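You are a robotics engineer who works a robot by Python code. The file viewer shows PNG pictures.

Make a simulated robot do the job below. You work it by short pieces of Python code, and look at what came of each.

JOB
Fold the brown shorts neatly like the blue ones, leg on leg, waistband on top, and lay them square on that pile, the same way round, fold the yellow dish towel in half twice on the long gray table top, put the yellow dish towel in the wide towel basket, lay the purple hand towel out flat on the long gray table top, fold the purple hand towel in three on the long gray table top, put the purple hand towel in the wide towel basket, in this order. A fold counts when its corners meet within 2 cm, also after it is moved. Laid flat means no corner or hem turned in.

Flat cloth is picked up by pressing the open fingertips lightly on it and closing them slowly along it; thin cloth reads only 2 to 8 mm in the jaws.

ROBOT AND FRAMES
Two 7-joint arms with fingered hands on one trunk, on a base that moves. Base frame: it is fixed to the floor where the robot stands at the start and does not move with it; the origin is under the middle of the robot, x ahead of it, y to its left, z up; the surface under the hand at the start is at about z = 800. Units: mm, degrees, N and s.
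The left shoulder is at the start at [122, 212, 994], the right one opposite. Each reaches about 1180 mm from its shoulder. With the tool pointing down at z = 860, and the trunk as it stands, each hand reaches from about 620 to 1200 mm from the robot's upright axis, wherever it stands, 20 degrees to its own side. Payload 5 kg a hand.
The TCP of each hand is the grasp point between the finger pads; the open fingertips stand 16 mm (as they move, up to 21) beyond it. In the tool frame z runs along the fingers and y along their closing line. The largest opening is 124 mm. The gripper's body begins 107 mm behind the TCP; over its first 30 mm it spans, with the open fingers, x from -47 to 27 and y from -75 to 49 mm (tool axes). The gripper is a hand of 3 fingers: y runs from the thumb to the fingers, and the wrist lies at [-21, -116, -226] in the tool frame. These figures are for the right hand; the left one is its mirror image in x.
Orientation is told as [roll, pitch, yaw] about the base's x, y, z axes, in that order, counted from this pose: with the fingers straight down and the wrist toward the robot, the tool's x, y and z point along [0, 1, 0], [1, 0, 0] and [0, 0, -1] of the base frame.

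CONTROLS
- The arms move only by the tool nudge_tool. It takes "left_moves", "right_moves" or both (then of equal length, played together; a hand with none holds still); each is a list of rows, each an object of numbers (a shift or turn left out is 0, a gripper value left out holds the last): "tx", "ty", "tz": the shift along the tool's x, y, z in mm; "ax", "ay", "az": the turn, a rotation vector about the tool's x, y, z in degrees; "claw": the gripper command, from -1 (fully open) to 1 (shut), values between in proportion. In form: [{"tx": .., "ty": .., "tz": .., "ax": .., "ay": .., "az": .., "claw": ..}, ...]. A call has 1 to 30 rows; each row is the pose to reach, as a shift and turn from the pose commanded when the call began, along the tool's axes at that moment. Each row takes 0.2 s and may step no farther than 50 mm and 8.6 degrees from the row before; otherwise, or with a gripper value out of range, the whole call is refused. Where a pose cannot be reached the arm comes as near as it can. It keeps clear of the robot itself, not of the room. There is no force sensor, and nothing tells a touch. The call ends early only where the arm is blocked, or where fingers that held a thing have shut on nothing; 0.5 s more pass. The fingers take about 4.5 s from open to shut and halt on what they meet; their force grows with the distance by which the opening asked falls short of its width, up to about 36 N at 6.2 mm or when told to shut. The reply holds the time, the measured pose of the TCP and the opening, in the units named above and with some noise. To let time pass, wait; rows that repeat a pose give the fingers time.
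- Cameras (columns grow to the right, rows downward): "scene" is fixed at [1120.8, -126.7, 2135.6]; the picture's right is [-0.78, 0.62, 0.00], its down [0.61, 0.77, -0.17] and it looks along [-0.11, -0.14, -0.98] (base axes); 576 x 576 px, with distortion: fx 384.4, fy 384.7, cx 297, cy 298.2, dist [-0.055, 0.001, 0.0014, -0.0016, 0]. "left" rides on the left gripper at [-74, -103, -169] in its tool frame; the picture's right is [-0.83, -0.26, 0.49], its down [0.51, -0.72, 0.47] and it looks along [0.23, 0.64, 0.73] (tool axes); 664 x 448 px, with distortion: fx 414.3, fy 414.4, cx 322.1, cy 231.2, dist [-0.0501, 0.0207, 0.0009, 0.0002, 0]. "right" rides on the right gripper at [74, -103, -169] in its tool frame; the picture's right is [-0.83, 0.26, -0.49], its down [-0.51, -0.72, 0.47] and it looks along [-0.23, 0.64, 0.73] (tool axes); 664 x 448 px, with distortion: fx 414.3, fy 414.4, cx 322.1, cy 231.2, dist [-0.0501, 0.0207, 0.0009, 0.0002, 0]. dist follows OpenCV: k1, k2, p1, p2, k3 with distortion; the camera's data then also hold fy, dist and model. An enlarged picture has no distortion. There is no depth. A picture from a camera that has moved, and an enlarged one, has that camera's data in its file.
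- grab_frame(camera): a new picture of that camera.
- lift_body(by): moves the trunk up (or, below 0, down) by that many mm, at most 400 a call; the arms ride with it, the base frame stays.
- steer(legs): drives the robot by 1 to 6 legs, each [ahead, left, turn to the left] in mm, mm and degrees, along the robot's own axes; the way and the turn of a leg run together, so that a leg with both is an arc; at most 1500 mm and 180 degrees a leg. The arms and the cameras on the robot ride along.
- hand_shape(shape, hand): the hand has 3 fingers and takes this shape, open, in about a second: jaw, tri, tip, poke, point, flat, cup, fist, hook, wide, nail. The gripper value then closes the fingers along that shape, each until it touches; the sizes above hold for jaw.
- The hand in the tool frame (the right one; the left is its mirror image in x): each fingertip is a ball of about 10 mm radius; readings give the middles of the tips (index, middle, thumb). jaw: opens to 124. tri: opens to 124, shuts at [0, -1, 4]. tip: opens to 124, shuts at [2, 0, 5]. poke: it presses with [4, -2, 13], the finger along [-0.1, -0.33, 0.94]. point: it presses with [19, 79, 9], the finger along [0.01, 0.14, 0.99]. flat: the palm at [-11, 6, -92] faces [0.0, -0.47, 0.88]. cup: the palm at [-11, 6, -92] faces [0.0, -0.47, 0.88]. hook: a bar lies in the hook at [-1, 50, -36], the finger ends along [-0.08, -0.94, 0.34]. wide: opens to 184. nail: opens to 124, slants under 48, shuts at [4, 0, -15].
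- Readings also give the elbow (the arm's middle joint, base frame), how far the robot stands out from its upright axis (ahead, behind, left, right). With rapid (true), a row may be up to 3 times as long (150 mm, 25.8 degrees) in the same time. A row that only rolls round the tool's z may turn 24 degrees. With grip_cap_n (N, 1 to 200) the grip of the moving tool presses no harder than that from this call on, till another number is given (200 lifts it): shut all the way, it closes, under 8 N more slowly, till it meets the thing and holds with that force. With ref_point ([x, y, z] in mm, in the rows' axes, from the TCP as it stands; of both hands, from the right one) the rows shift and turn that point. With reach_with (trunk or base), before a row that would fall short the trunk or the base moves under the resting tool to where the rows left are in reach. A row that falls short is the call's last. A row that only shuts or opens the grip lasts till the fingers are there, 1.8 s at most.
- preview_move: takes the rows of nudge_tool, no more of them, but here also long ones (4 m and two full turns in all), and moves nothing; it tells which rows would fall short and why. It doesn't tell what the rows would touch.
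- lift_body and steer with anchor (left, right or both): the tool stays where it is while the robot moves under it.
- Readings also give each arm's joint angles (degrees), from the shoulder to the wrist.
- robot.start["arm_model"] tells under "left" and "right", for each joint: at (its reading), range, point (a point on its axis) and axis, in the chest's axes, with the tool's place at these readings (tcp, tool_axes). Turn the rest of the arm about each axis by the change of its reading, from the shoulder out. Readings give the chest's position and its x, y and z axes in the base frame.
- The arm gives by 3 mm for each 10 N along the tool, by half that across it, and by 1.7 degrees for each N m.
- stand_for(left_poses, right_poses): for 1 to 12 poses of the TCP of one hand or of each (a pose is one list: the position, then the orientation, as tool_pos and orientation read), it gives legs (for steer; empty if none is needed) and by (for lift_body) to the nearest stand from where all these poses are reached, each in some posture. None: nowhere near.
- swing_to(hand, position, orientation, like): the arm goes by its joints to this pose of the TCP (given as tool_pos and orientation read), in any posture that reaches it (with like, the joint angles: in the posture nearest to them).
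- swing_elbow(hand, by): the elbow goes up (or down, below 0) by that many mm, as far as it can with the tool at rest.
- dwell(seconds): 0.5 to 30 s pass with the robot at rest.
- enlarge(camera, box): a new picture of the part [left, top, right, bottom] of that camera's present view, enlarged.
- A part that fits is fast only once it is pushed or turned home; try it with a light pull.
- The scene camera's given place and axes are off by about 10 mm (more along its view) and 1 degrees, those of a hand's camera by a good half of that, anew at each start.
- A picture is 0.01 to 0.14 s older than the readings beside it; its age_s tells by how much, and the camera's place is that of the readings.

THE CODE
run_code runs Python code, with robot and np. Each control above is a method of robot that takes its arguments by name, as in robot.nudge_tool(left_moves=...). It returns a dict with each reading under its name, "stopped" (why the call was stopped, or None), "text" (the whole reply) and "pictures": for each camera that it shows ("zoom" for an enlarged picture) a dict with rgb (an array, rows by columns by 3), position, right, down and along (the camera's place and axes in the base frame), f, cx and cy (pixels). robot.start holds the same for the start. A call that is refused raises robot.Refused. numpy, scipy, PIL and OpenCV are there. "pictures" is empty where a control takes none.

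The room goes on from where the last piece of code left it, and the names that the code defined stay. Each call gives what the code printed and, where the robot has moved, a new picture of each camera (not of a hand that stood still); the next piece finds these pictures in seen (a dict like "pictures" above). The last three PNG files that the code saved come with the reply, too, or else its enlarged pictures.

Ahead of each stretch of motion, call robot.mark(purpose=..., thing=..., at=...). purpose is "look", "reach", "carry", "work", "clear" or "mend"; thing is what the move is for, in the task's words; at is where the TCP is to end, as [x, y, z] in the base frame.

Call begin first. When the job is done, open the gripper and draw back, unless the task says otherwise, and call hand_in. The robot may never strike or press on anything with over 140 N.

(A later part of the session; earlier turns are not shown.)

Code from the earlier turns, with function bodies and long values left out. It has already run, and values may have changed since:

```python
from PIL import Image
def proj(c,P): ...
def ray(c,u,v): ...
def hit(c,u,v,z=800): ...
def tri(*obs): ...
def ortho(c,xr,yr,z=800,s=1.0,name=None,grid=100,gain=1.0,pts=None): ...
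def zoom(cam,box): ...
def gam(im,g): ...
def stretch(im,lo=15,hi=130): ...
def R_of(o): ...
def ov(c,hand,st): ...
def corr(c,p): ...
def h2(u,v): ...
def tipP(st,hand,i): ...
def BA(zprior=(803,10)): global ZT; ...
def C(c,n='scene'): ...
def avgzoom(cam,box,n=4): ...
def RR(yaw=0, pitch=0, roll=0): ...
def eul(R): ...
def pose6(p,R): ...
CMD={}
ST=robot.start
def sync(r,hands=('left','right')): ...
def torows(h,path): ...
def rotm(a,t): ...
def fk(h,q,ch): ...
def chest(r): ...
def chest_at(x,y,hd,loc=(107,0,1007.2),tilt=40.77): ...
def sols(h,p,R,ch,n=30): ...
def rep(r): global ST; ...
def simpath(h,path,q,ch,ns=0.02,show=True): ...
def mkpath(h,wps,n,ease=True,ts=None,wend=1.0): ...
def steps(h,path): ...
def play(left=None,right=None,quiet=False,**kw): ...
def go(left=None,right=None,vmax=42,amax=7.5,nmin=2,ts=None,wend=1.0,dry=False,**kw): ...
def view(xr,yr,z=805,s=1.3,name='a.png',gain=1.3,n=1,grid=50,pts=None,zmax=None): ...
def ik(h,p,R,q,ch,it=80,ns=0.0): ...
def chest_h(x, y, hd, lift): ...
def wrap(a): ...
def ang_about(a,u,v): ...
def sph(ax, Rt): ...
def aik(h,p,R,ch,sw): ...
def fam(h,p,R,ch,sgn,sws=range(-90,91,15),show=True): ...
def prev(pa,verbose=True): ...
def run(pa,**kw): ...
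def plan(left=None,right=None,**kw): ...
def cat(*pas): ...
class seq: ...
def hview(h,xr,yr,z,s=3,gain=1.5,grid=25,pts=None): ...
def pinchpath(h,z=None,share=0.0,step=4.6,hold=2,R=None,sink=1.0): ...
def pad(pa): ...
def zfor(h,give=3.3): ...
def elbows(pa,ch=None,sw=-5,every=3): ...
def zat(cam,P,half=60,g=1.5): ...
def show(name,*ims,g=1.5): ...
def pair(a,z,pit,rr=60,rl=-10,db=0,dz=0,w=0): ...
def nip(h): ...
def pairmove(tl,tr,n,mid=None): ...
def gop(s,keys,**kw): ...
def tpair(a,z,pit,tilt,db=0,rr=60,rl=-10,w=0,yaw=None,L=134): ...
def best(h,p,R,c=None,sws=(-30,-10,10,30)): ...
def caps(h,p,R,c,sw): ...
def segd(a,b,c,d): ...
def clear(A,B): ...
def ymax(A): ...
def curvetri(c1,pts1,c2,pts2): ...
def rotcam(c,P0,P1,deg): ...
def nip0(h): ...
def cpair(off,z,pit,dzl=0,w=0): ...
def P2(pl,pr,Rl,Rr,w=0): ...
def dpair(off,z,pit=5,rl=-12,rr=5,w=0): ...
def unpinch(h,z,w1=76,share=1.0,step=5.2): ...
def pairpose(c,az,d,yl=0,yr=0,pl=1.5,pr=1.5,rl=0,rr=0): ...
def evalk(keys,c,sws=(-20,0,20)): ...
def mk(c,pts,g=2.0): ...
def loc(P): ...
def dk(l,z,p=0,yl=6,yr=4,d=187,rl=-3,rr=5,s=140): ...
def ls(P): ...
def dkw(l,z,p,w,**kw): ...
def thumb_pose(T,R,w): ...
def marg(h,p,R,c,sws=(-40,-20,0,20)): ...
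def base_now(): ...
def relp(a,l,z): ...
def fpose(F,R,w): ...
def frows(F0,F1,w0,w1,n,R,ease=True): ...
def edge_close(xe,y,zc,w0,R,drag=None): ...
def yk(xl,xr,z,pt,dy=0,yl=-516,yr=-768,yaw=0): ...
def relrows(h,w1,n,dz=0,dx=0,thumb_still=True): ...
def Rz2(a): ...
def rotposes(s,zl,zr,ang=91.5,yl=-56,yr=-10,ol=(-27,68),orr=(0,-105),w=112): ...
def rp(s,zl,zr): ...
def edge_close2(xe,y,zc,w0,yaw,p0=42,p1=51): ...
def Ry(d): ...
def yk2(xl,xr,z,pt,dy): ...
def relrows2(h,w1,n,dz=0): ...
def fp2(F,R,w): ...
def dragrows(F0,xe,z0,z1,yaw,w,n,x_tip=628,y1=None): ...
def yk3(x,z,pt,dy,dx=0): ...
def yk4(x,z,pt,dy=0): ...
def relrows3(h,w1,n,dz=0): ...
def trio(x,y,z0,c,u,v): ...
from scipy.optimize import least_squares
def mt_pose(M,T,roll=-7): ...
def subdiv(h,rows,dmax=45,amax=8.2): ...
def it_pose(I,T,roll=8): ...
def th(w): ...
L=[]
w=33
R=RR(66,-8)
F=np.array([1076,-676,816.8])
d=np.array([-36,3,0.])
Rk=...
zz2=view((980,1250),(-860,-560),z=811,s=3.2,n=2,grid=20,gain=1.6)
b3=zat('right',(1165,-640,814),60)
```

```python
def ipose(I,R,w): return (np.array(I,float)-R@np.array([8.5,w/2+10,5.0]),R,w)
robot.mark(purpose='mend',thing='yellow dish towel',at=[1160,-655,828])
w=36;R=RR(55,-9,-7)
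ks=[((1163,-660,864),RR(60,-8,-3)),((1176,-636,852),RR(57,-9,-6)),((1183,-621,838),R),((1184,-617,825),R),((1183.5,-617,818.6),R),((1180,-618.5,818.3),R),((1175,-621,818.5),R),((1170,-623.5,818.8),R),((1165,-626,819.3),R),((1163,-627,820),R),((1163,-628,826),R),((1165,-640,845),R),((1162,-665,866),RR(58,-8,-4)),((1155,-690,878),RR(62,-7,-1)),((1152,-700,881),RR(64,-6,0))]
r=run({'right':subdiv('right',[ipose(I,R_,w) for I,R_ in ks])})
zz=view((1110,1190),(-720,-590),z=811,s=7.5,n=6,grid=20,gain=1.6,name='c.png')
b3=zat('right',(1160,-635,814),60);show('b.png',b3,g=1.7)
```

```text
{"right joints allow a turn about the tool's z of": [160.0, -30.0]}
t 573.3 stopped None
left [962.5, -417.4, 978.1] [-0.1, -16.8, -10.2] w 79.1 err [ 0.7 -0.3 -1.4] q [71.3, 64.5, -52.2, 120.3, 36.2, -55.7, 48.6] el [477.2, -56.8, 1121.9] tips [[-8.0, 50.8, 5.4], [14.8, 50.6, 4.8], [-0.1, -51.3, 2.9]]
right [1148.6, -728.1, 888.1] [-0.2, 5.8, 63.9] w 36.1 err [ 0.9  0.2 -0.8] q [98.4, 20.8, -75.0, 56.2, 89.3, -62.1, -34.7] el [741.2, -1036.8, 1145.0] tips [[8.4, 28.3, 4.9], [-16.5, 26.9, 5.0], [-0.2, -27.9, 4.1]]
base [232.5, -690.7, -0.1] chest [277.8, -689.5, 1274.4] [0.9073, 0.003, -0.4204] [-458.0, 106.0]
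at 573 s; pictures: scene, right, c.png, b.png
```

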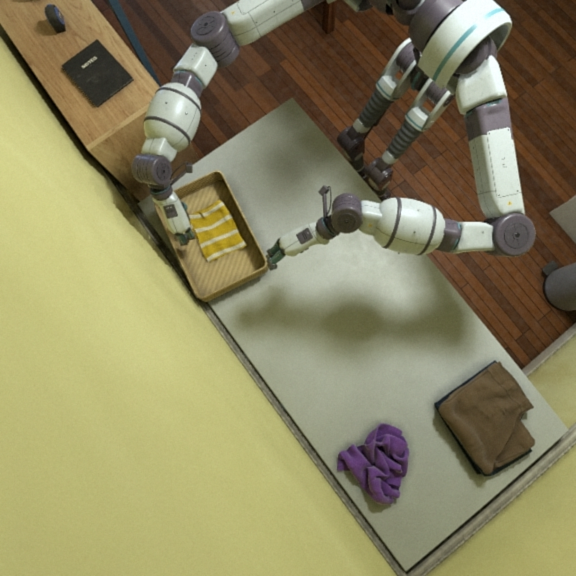

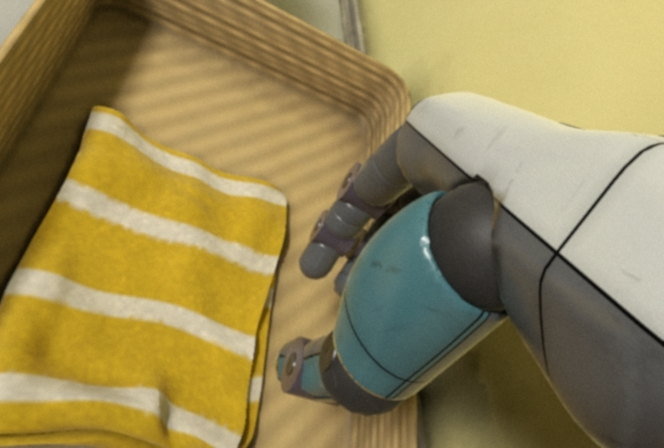

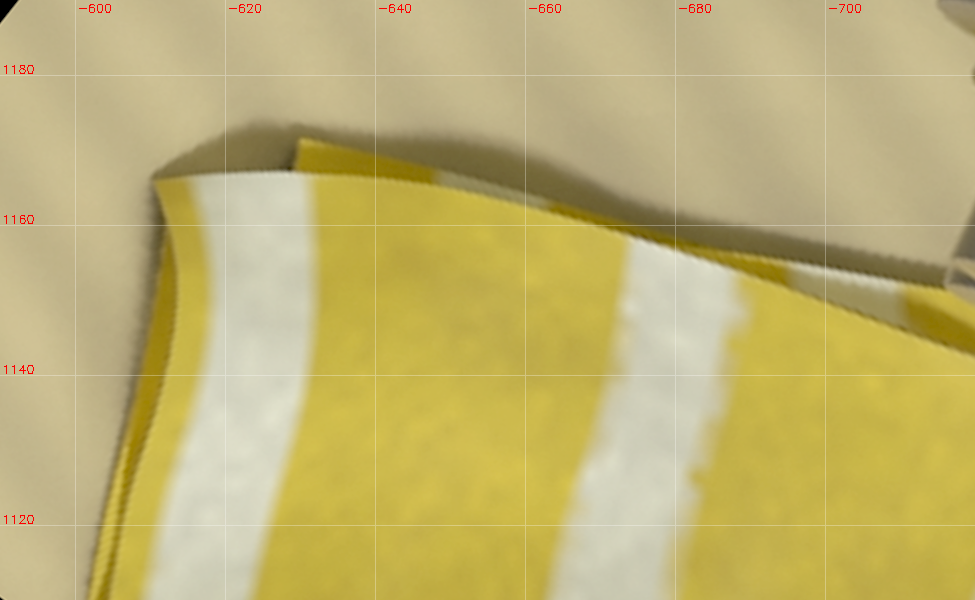

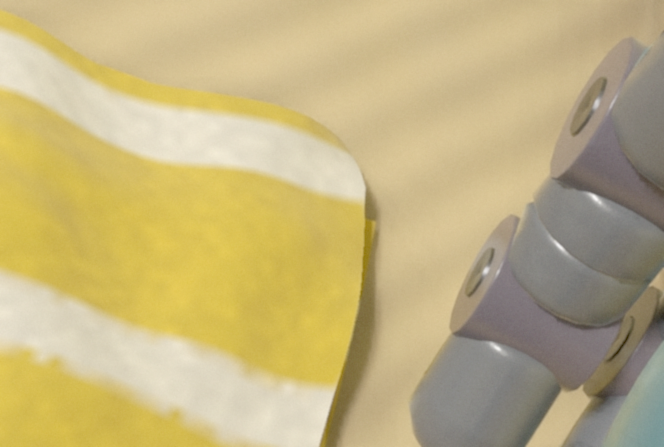

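```python
robot.mark(purpose='mend',thing='yellow dish towel',at=[1124,-634,828])
Rl=RR(-15,-9);wl=60
F=np.array([1163,-644,819.8]);u=np.array([0.966,-0.259,0])
kl=[fpose((1045,-460,990),RR(-11,12),75),fpose((1085,-510,965),RR(-12,6),70),fpose((1125,-562,930),RR(-13,0),65),fpose((1156,-610,892),RR(-14,-5),wl),fpose((1173,-638,858),RR(-15,-8),wl),fpose(F+u*15+[0,0,16],Rl,wl),fpose(F+u*15+[0,0,4],Rl,wl),fpose(F+u*14+[0,0,0.6],Rl,wl),fpose(F+u*9+[0,0,0.6],Rl,wl),fpose(F+u*4+[0,0,0.9],Rl,wl),fpose(F+[0,0,0.6],Rl,wl+1),fpose(F+[0,0,-3],Rl,wl+2),fpose(F+[0,0,-3.4],Rl,wl+2)]
L=subdiv('left',kl);n=len(L)
Rr=RR(76,-10);wr=34
G=np.array([1100,-783,817.6])
p0,R0,w0=CMD['right'];F0=p0+R0@np.array([0,w0/2+10,4.8])
Rw=[]
for i in range(1,n+1):
    t=min(1,i/(n-5));s=t*t*(3-2*t);Fi=F0+(G+[0,0,22]-F0)*s
    if i>n-5: Fi=G+[0,0,[17,12,8,5,4][i-(n-4)]]
    Rw.append(fpose(Fi,RR(64+12*s,-6-4*s),wr))
r=run({'left':L,'right':Rw})
print([tipP(ST,'left',i).round(1) for i in range(3)],[tipP(ST,'right',i).round(1) for i in range(3)])
zz=view((1110,1190),(-690,-590),z=811,s=8.5,n=4,grid=20,gain=1.9,name='c.png')
a3=zat('left',(1140,-720,814),200);b3=zat('right',(1155,-640,816),50);show('b.png',a3,b3,g=1.7)
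```

```text
{"left joints allow a turn about the tool's z of": [80.0, -100.0], "right joints allow a turn about the tool's z of": [100.0, -50.0]}
t 577.3 stopped None
left [1125.1, -634.0, 829.7] [-0.2, 8.5, -14.9] w 61.4 err [ 0.5 -0.3  2.1] q [86.4, 22.5, -64.8, 70.7, 47.8, -67.7, 28.8] el [701.2, -323.2, 1063.0] tips [[-8.4, 39.6, 5.0], [14.8, 40.6, 3.9], [-0.8, -42.2, 3.4]]
right [1093.3, -806.8, 830.4] [-0.2, 9.9, 75.8] w 34.6 err [-0.5  1.2 -0.6] q [94.0, 28.3, -75.7, 62.8, 91.7, -65.9, -47.8] el [709.1, -1096.1, 1118.9] tips [[7.4, 26.3, 5.2], [-16.8, 25.8, 5.2], [-0.3, -28.1, 2.7]]
base [232.5, -690.7, -0.1] chest [276.3, -688.8, 1274.4] [0.9079, 0.0028, -0.4191] [-458.0, 106.0]
[array([1160.1, -652. ,  818.9]), array([1167.1, -629.9,  819.8]), array([1084.1, -623.9,  832.6])] [array([1092.3, -780.7,  820.7]), array([1115.6, -787.1,  820.9]), array([1086.7, -834.2,  832.6])]
at 580 s; pictures: scene, right, left, c.png, b.png
```

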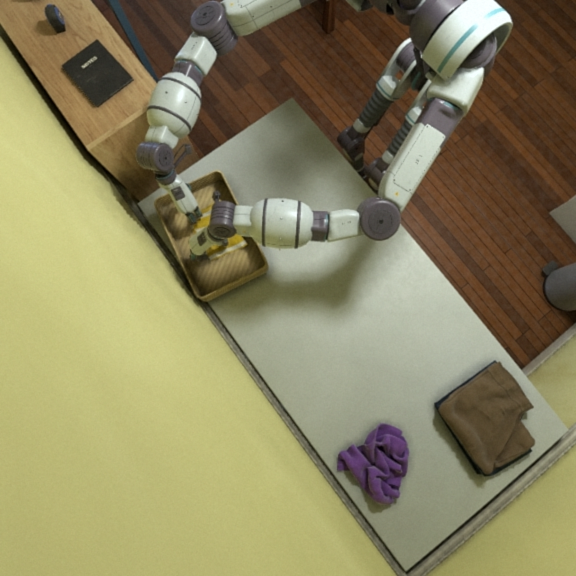

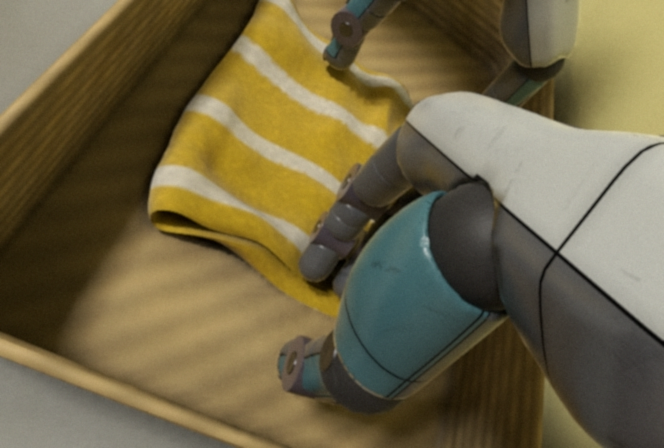

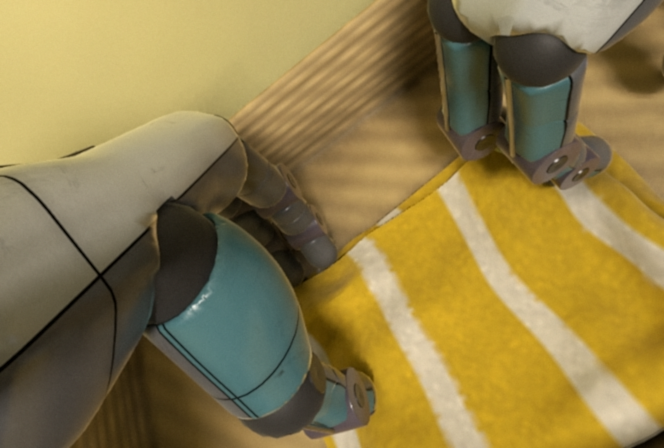

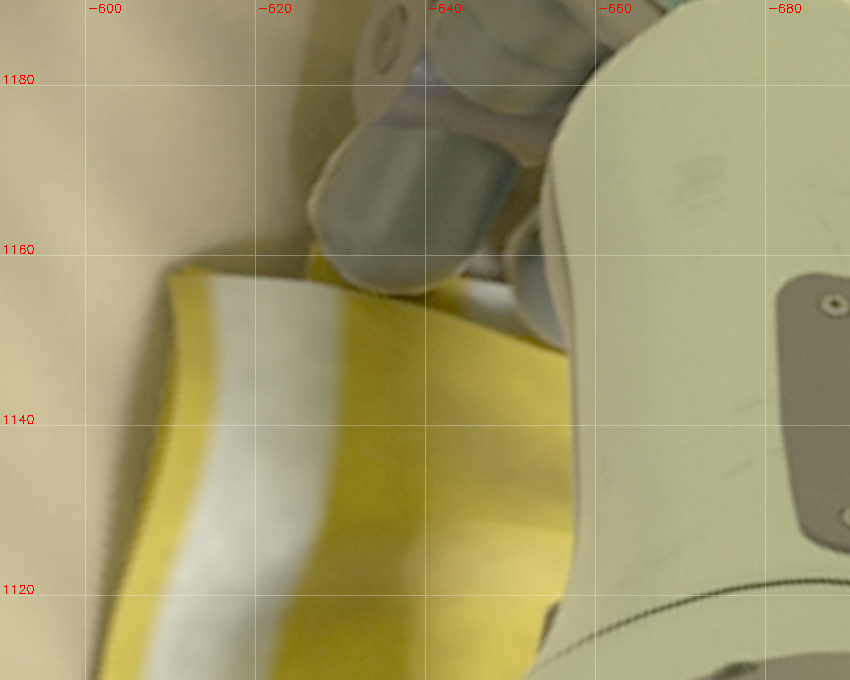

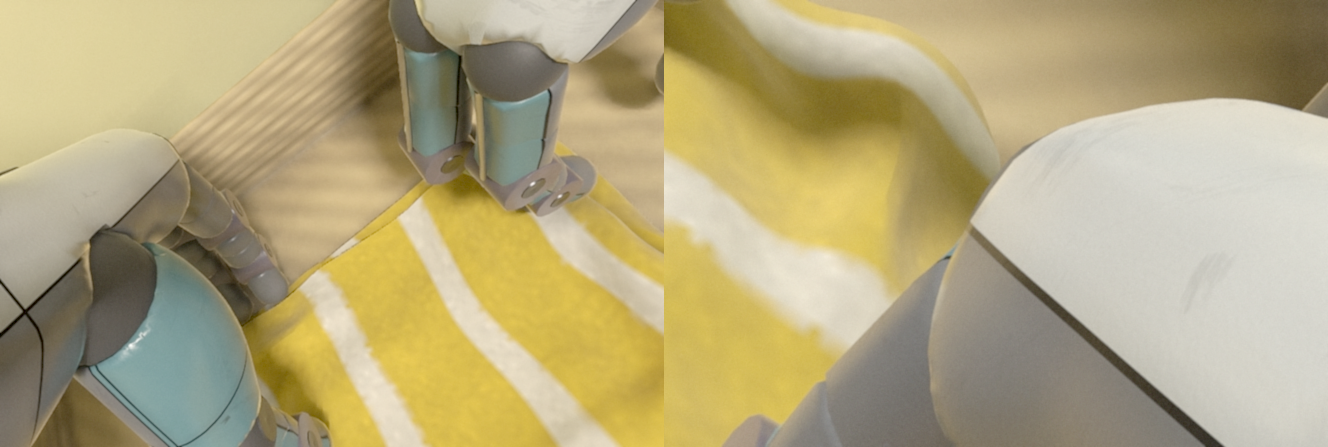

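```python
robot.mark(purpose='clear',thing='yellow dish towel',at=[1090,-540,920])
F=np.array([1163,-644,816.4])
kl=[fpose(F+[0.5,0,5],Rl,wl+3),fpose(F+[3,0,18],Rl,wl+3),fpose(F+[2,8,45],RR(-15,-7),wl+3),fpose(F+[-14,40,78],RR(-15,-3),wl+3),fpose(F+[-40,78,98],RR(-16,1),wl+3),fpose(F+[-62,108,106],RR(-17,4),wl+3),fpose(F+[-68,116,107],RR(-17,5),wl+3)]
r=run({'left':subdiv('left',kl)})
zz=view((1110,1190),(-720,-590),z=811,s=7.5,n=6,grid=20,gain=1.7,name='c.png')
zz2=view((940,1290),(-920,-460),z=814,s=2.2,n=1,grid=50,gain=1.5)
a3=zat('left',(1150,-625,812),45);show('b.png',a3,g=1.7)
```

```text
{"left joints allow a turn about the tool's z of": [190.0, -140.0]}
t 583.1 stopped None
left [1054.7, -516.2, 923.8] [-0.1, -5.0, -17.0] w 63.2 err [-0.4 -0.4 -0.8] q [81.3, 44.6, -59.0, 99.4, 46.4, -62.8, 32.9] el [605.9, -162.9, 1080.9] tips [[-8.5, 40.7, 5.8], [14.6, 41.4, 3.9], [-0.8, -42.2, 3.4]]
right [1094.2, -807.1, 830.8] [-0.2, 9.9, 75.8] w 34.6 err [ 0.4  0.9 -0.2] q [94.1, 28.4, -75.6, 62.8, 91.6, -66.0, -47.8] el [710.0, -1095.9, 1118.8] tips [[7.4, 26.3, 5.2], [-16.8, 25.8, 5.2], [-0.3, -28.1, 2.7]]
base [232.5, -690.8, -0.1] chest [276.8, -688.6, 1274.1] [0.9076, 0.0026, -0.4199] [-458.0, 106.0]
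at 583 s; pictures: scene, left, c.png, a.png, b.png
```

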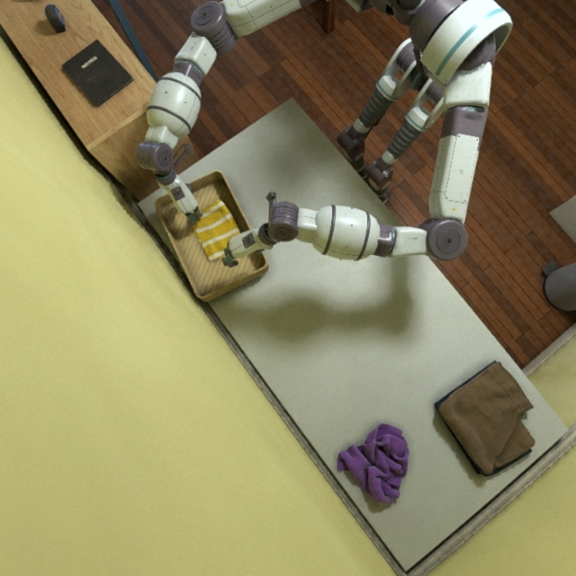

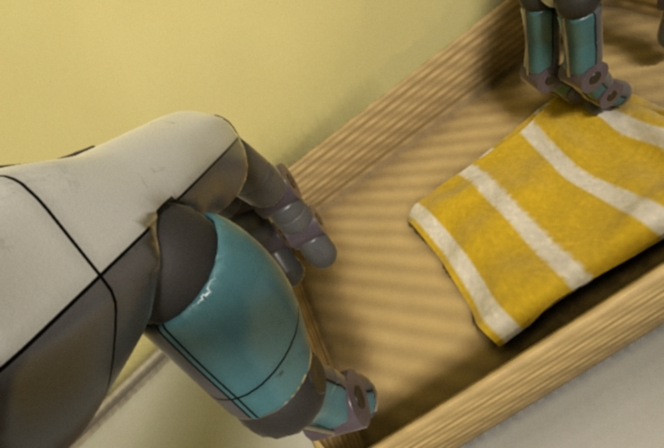

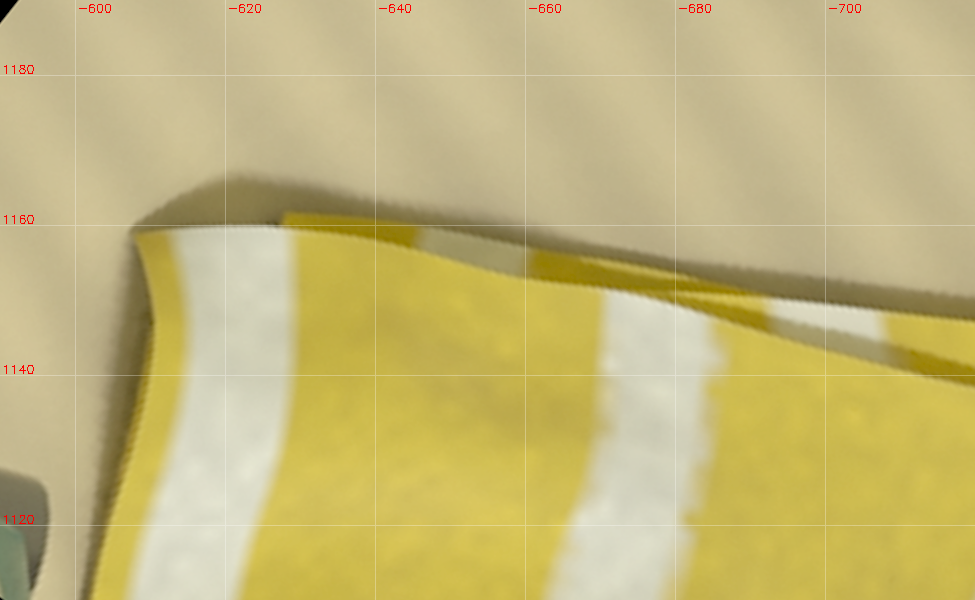

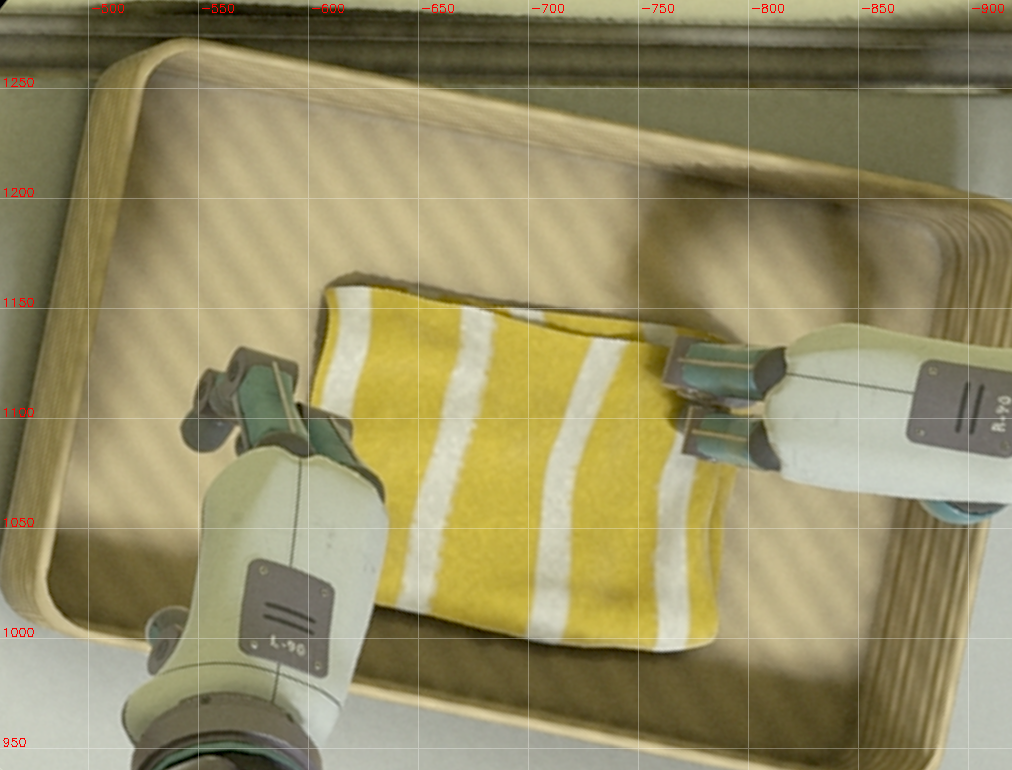

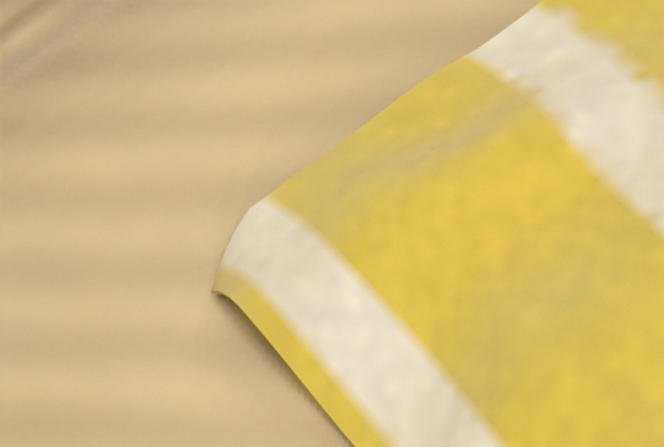

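```python
zz=view((1100,1170),(-790,-680),z=812,s=9,n=6,grid=10,gain=1.6,name='c.png')
```

```text
at 583 s; pictures: c.png
```

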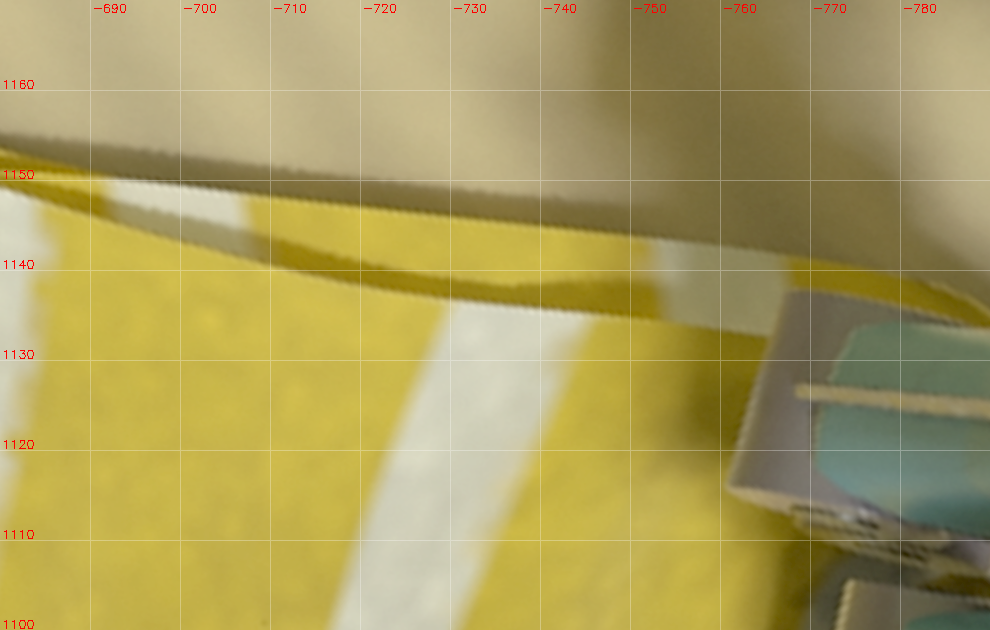

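```python
def mtR(M,T,roll=13):
    M=np.array(M,float);T=np.array(T,float)
    def f(x): return RR(x[0],x[1],roll)@np.array([-16.2,x[2]+21,1.3])-(M-T)
    s=least_squares(f,[70,0,30]).x;R=RR(s[0],s[1],roll)
    return (T-R@np.array([0,-(s[2]/2+10.7),3.6]),R,s[2]),s
M=np.array([1143.3,-733,814.6]);T0=np.array([1113,-765,816.8]);d=np.array([-2,-10.3,0])
p0,R0,w0=CMD['right']
rows=[(p0+[1,2,9],RR(75,-8,2),31),mtR(M+[-16,-30,28],T0+[-16,-36,33],6)[0],mtR(M+[-5,-10,28],T0+[-5,-12,30],10)[0],mtR(M+[0,-1,18],T0+[0,-1,19])[0],mtR(M+[0,0,7],T0+[0,0,8])[0],mtR(M+[0,0,1.5],T0+[0,0,2.5])[0],mtR(M,T0)[0]]
for u in (0.3,0.65,1.0,1.0):
    ps,s=mtR(M,T0+d*u);rows.append(ps);print(s.round(1),(ps[0]+ps[1]@np.array([-21,-116,-226])).round())
p,R,w=rows[-1]
rows+=[(p+[0,0,5],R,w+1.5),(p+[0,0,18],R,w+2),(p+[-4,-4,42],RR(73,-2,9),w+2),(p+[-14,-14,64],RR(70,-1,4),w+2),(p+[-22,-24,76],RR(67,0,1),w+2),(p+[-24,-27,78],RR(66,0,0),w+2)]
robot.mark(purpose='mend',thing='yellow dish towel',at=list(p.round()))
r=run({'right':subdiv('right',rows)})
zz=view((1110,1190),(-720,-590),z=811,s=7.5,n=6,grid=20,gain=1.7,name='c.png')
zz2=view((980,1250),(-860,-560),z=811,s=3.2,n=2,grid=20,gain=1.6)
a3=zat('left',(1150,-625,812),45);b3=zat('right',(1110,-780,812),90);show('b.png',a3,b3,g=1.7)
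```

```text
[68.   3.5 22.9] [1139. -894. 1030.]
[68.8  3.3 26.3] [1141. -895. 1030.]
[69.6  3.1 29.7] [1143. -896. 1031.]
[69.6  3.1 29.7] [1143. -896. 1031.]
{"right joints allow a turn about the tool's z of": [210.0, -80.0]}
t 586.9 stopped None
left [1055.7, -516.2, 923.2] [-0.1, -4.9, -17.0] w 63.2 err [ 0.6 -0.4 -1.4] q [81.4, 44.6, -59.0, 99.4, 46.4, -62.9, 32.9] el [607.0, -163.0, 1081.0] tips [[-8.5, 40.7, 5.8], [14.6, 41.4, 3.9], [-0.8, -42.2, 3.4]]
right [1097.4, -778.3, 898.8] [-0.1, -0.1, 65.9] w 30.6 err [ 0.8  0.5 -0.9] q [94.6, 33.0, -72.4, 72.5, 91.9, -58.7, -34.5] el [695.1, -1130.9, 1130.0] tips [[9.0, 25.5, 5.3], [-15.9, 24.5, 3.9], [0.3, -27.7, 3.5]]
base [232.6, -690.7, -0.1] chest [278.0, -689.3, 1273.3] [0.9069, 0.003, -0.4213] [-458.0, 106.0]
at 587 s; pictures: scene, right, c.png, a.png, b.png
```

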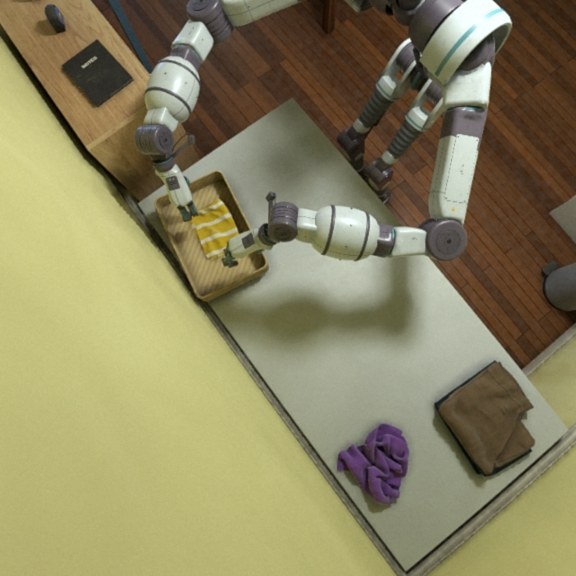

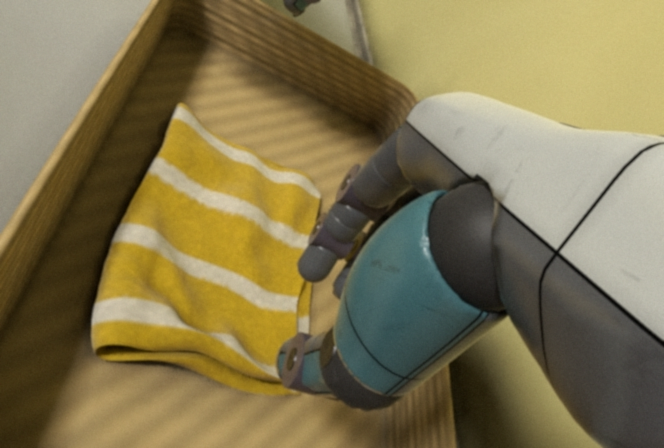

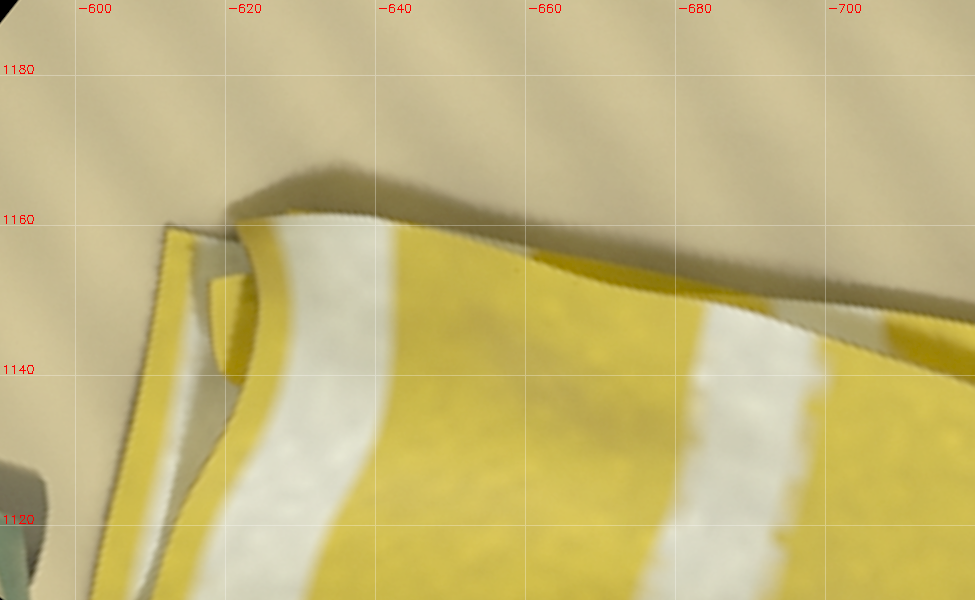

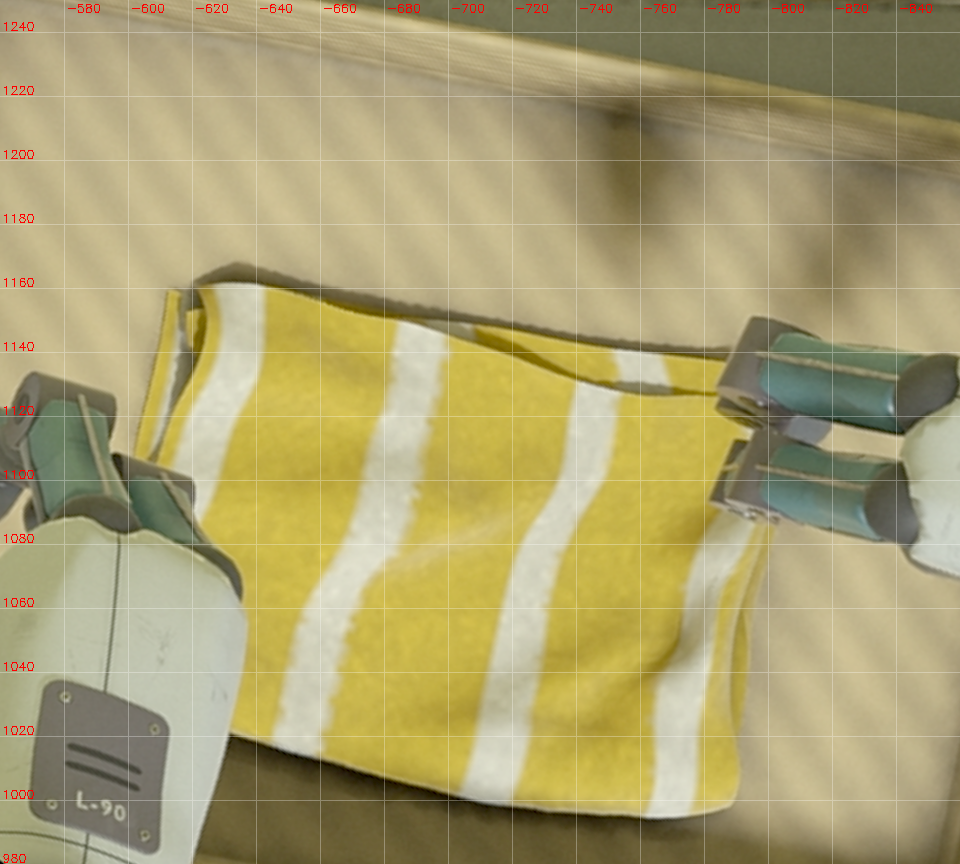

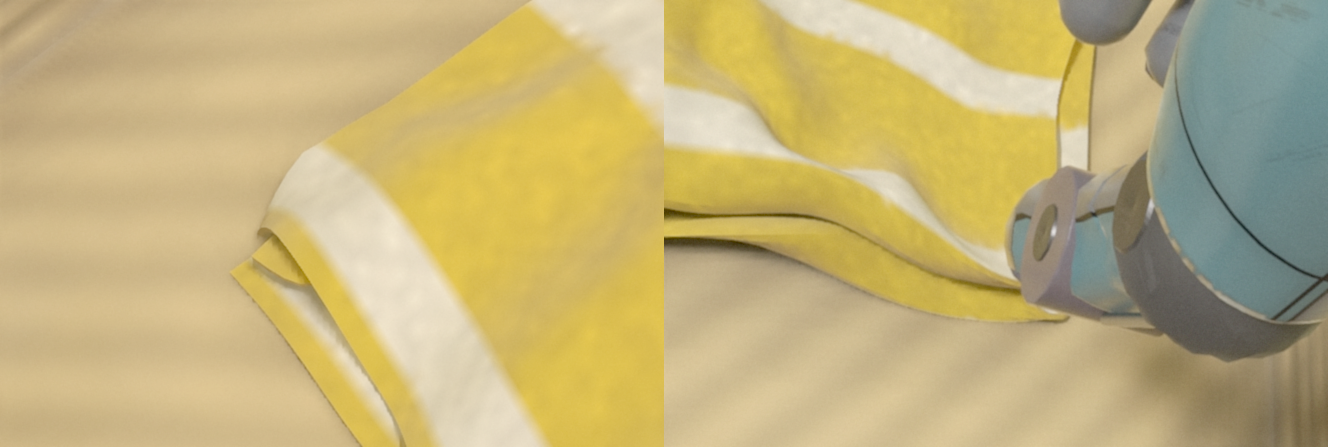

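```python
zp=view((980,1280),(130,430),z=820,s=3.4,n=8,grid=50,gain=2.0)
Image.fromarray(gam(zp['rgb'],2.0)).resize((1100,1100),Image.LANCZOS).save('b.png')
```

```text
at 587 s; pictures: a.png, b.png
```

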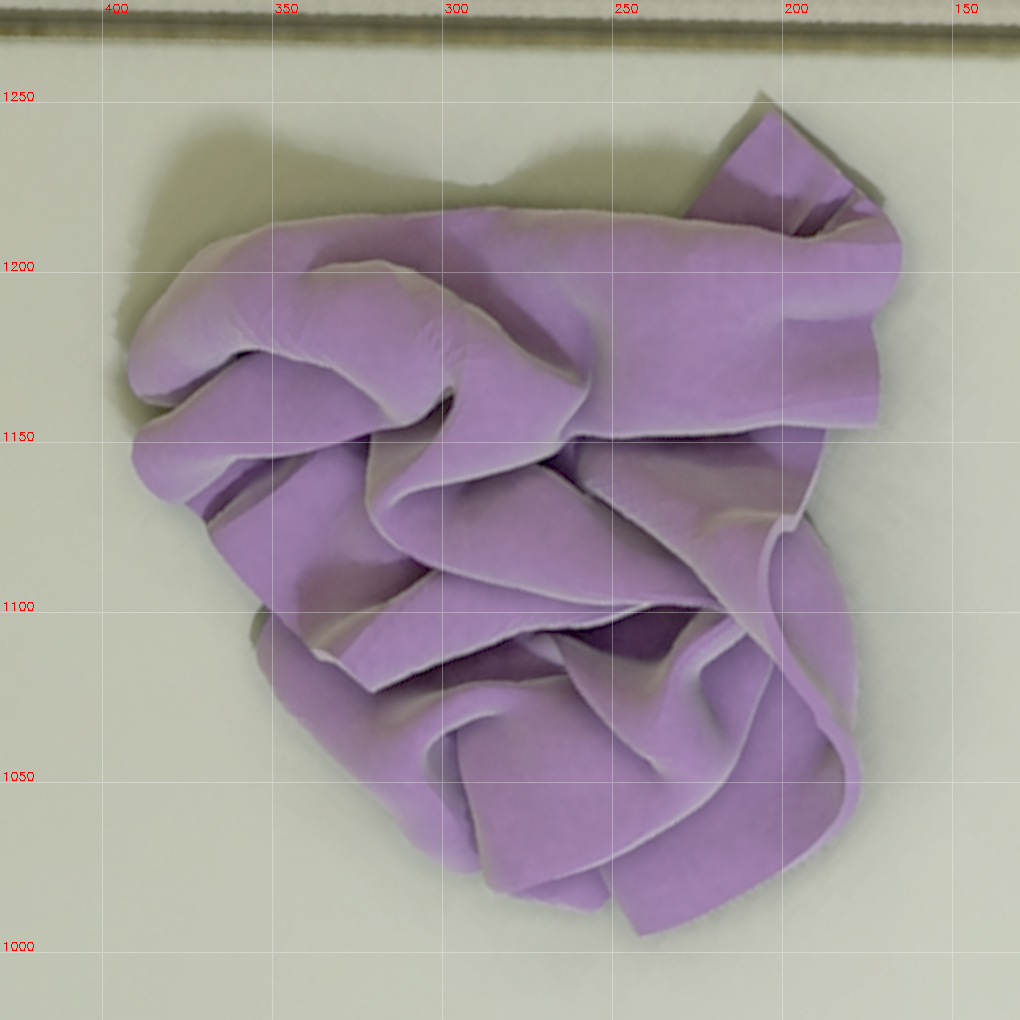

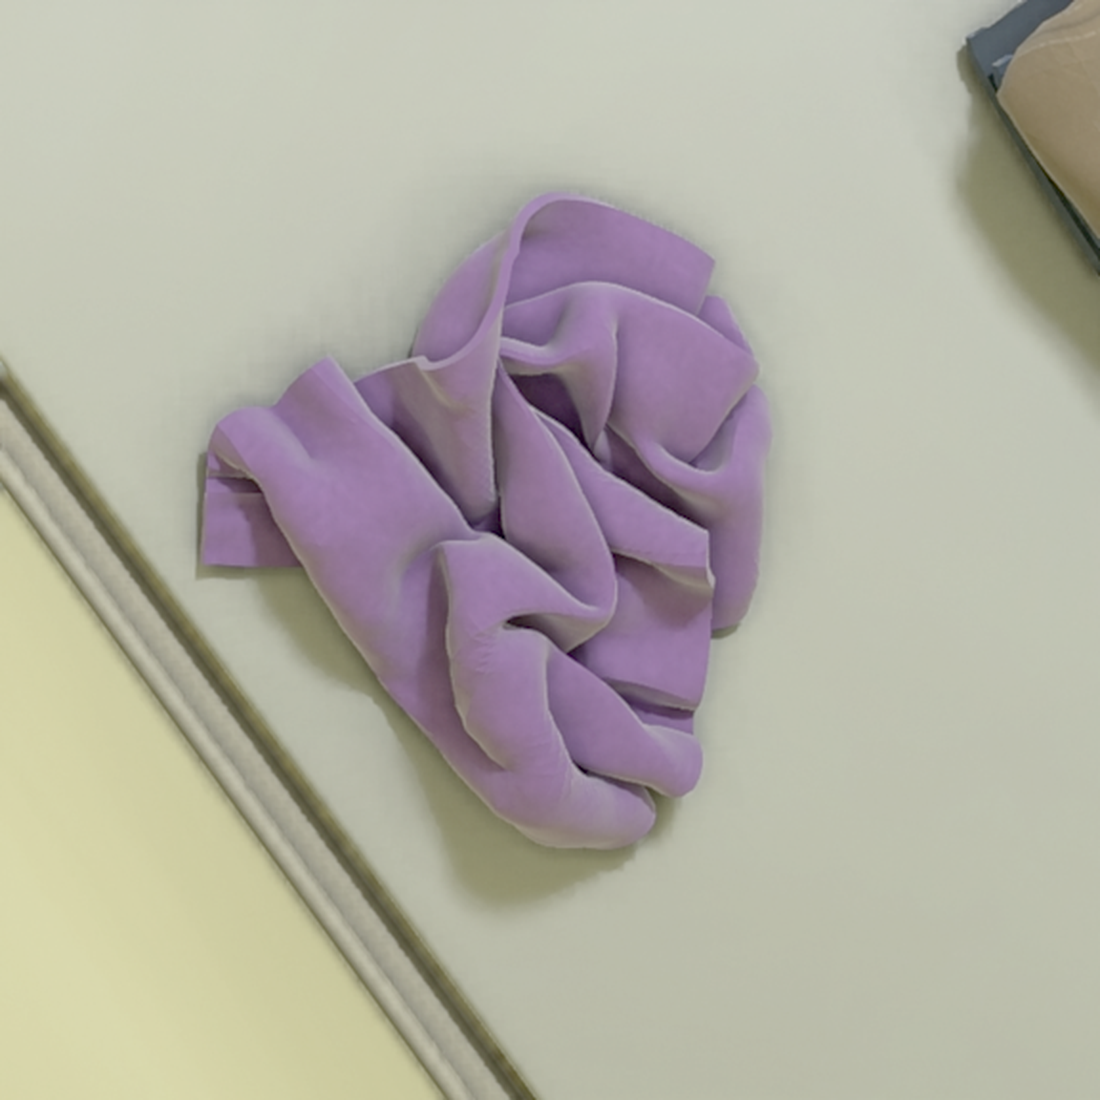

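```python
robot.mark(purpose='clear',thing='yellow dish towel',at=[975,-850,1040])
pa=plan(left=[(np.array([1075,-450,985.]),RR(-5,8),68),(np.array([1085,-365,1000.]),RR(10,10),70)],right=[(np.array([1060,-795,985.]),RR(48,10),40),(np.array([975,-850,1040.]),RR(20,30),50)])
print(len(pa['left']));elbows(pa)
r=run(pa)
robot.mark(purpose='reach',thing='purple hand towel',at=[893,156,1000])
r=robot.steer(legs=[[-192,521,0]]);sync(r);rep(r)
zz2=view((960,1280),(-900,-470),z=812,s=2.4,n=3,grid=50,gain=1.5)
cl=zat('left',(1030,230,820),110);show('b.png',cl,g=1.9)
```

```text
10
left (margin, elbow y) [(44, -137), (43, -122), (43, -107), (43, -97), (43, -97)]
right (margin, elbow y) [(59, -1152), (52, -1214), (31, -1278), (19, -1309), (19, -1309)]
{"left joints allow a turn about the tool's z of": [200.0, -130.0], "right joints allow a turn about the tool's z of": [80.0, -230.0]}
t 590.0 stopped None
left [1085.4, -365.8, 999.4] [0.2, -10.1, 10.1] w 69.4 err [ 0.4 -0.8 -0.6] q [82.3, 51.3, -52.8, 100.0, 35.8, -72.5, 51.3] el [577.1, -120.8, 1109.8] tips [[-9.6, 44.1, 5.0], [14.9, 44.2, 4.3], [-0.2, -46.4, 3.5]]
right [975.7, -849.8, 1038.8] [0.3, -30.0, 19.9] w 49.6 err [ 0.7  0.2 -1.2] q [78.8, 59.9, -59.3, 124.1, 25.4, -48.9, 54.9] el [524.0, -1298.9, 1121.8] tips [[9.3, 34.3, 4.6], [-15.9, 33.9, 5.7], [-1.0, -36.3, 2.7]]
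base [232.5, -690.8, -0.1] chest [277.9, -689.6, 1273.2] [0.9068, 0.0029, -0.4215] [-458.0, 106.0]
t 595.0 stopped None
left [890.8, 156.0, 999.3] [0.1, -10.1, 10.2] w 69.4 err [0. 0. 0.] q [82.3, 51.3, -52.8, 100.1, 35.9, -72.6, 51.4] el [382.0, 398.9, 1110.0] tips [[-9.6, 44.1, 5.0], [14.9, 44.2, 4.3], [-0.2, -46.4, 3.5]]
right [782.0, -328.5, 1039.2] [0.2, -30.0, 20.0] w 49.6 err [0. 0. 0.] q [78.8, 59.9, -59.3, 124.1, 25.4, -48.9, 54.9] el [331.0, -778.9, 1121.9] tips [[9.3, 34.3, 4.6], [-15.9, 33.9, 5.7], [-1.0, -36.3, 2.7]]
base [36.8, -170.2, 0.4] chest [84.1, -169.1, 1273.2] [0.9069, 0.0039, -0.4213] [-457.0, 106.0]
at 595 s; pictures: scene, right, left, a.png, b.png
```

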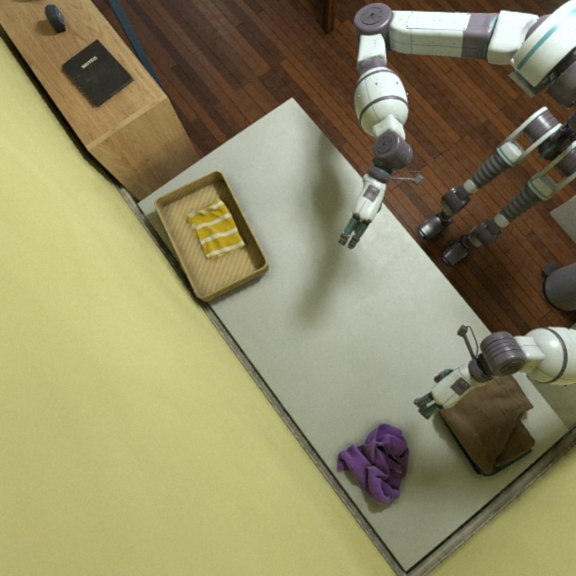

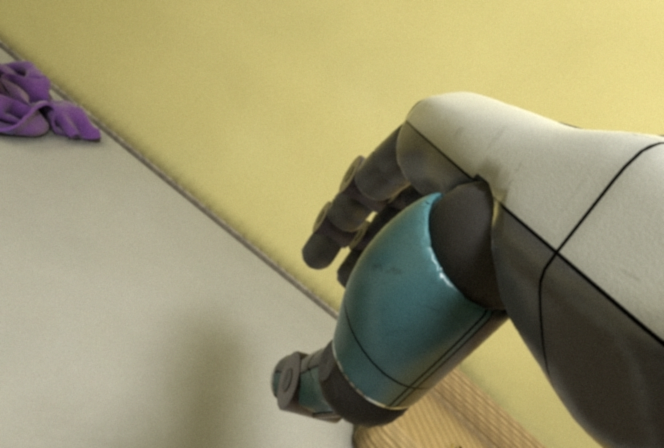

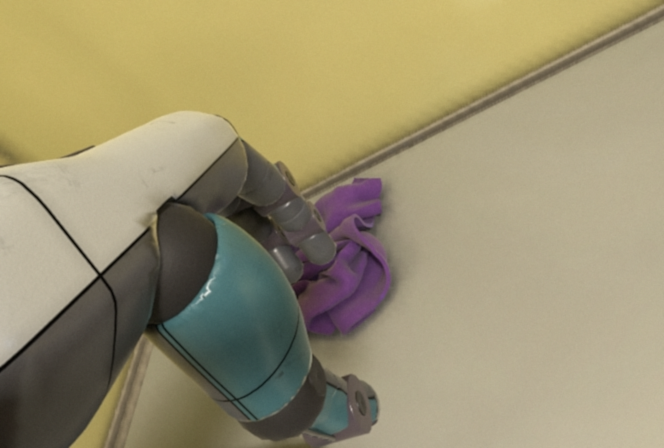

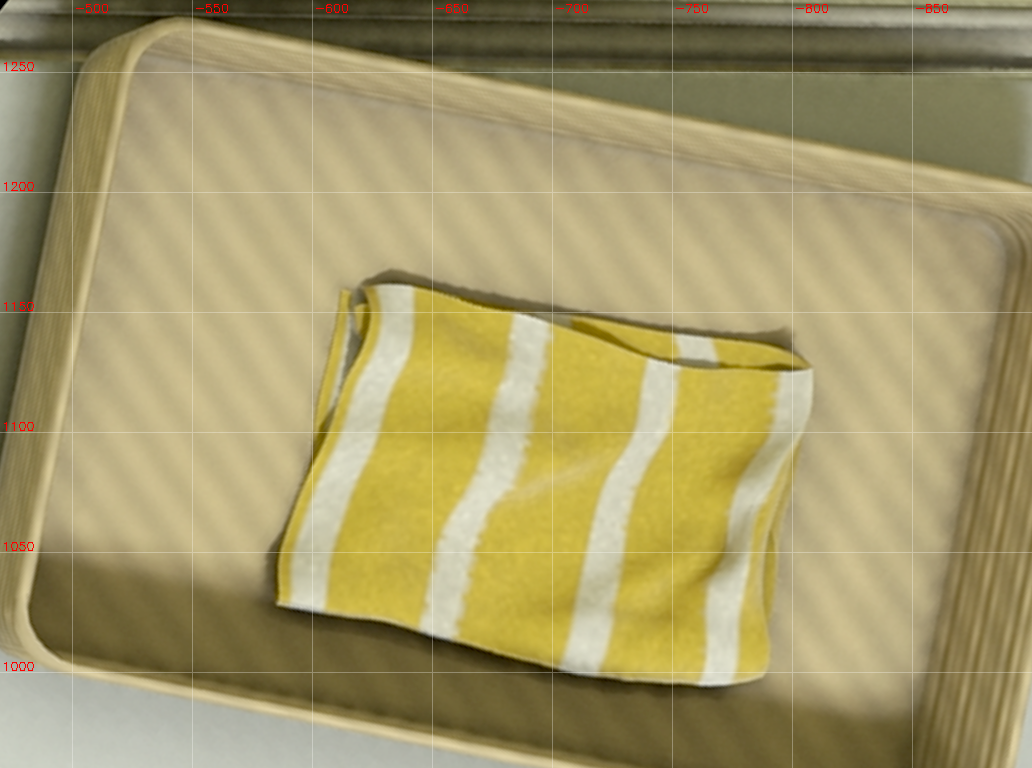

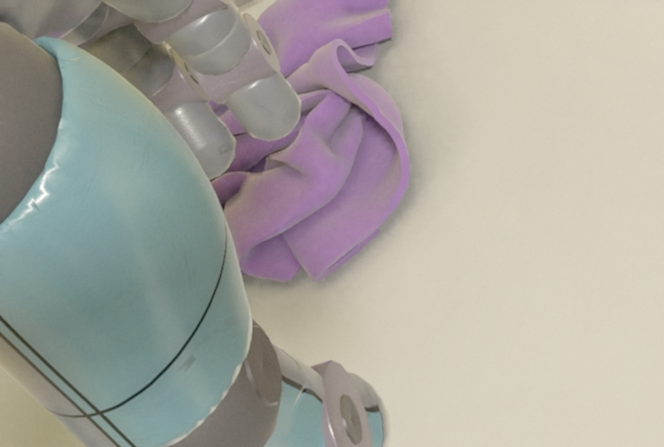

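```python
def zavg(cam,P,half,n=5):
    zs=[zat(cam,P,half) for _ in range(n)];z=dict(zs[0]);z['rgb']=np.mean([a['rgb'] for a in zs],0).astype(np.uint8);return z
cl=zavg('left',(1035,215,818),50);cr=zavg('right',(1100,220,825),55)
show('b.png',cl,cr,g=1.9)
cs=zavg('scene',(1050,215,820),28,8);Image.fromarray(gam(cs['rgb'],2.0)).resize((1000,1000),Image.LANCZOS).save('c.png')
```

```text
at 595 s; pictures: b.png, c.png
```

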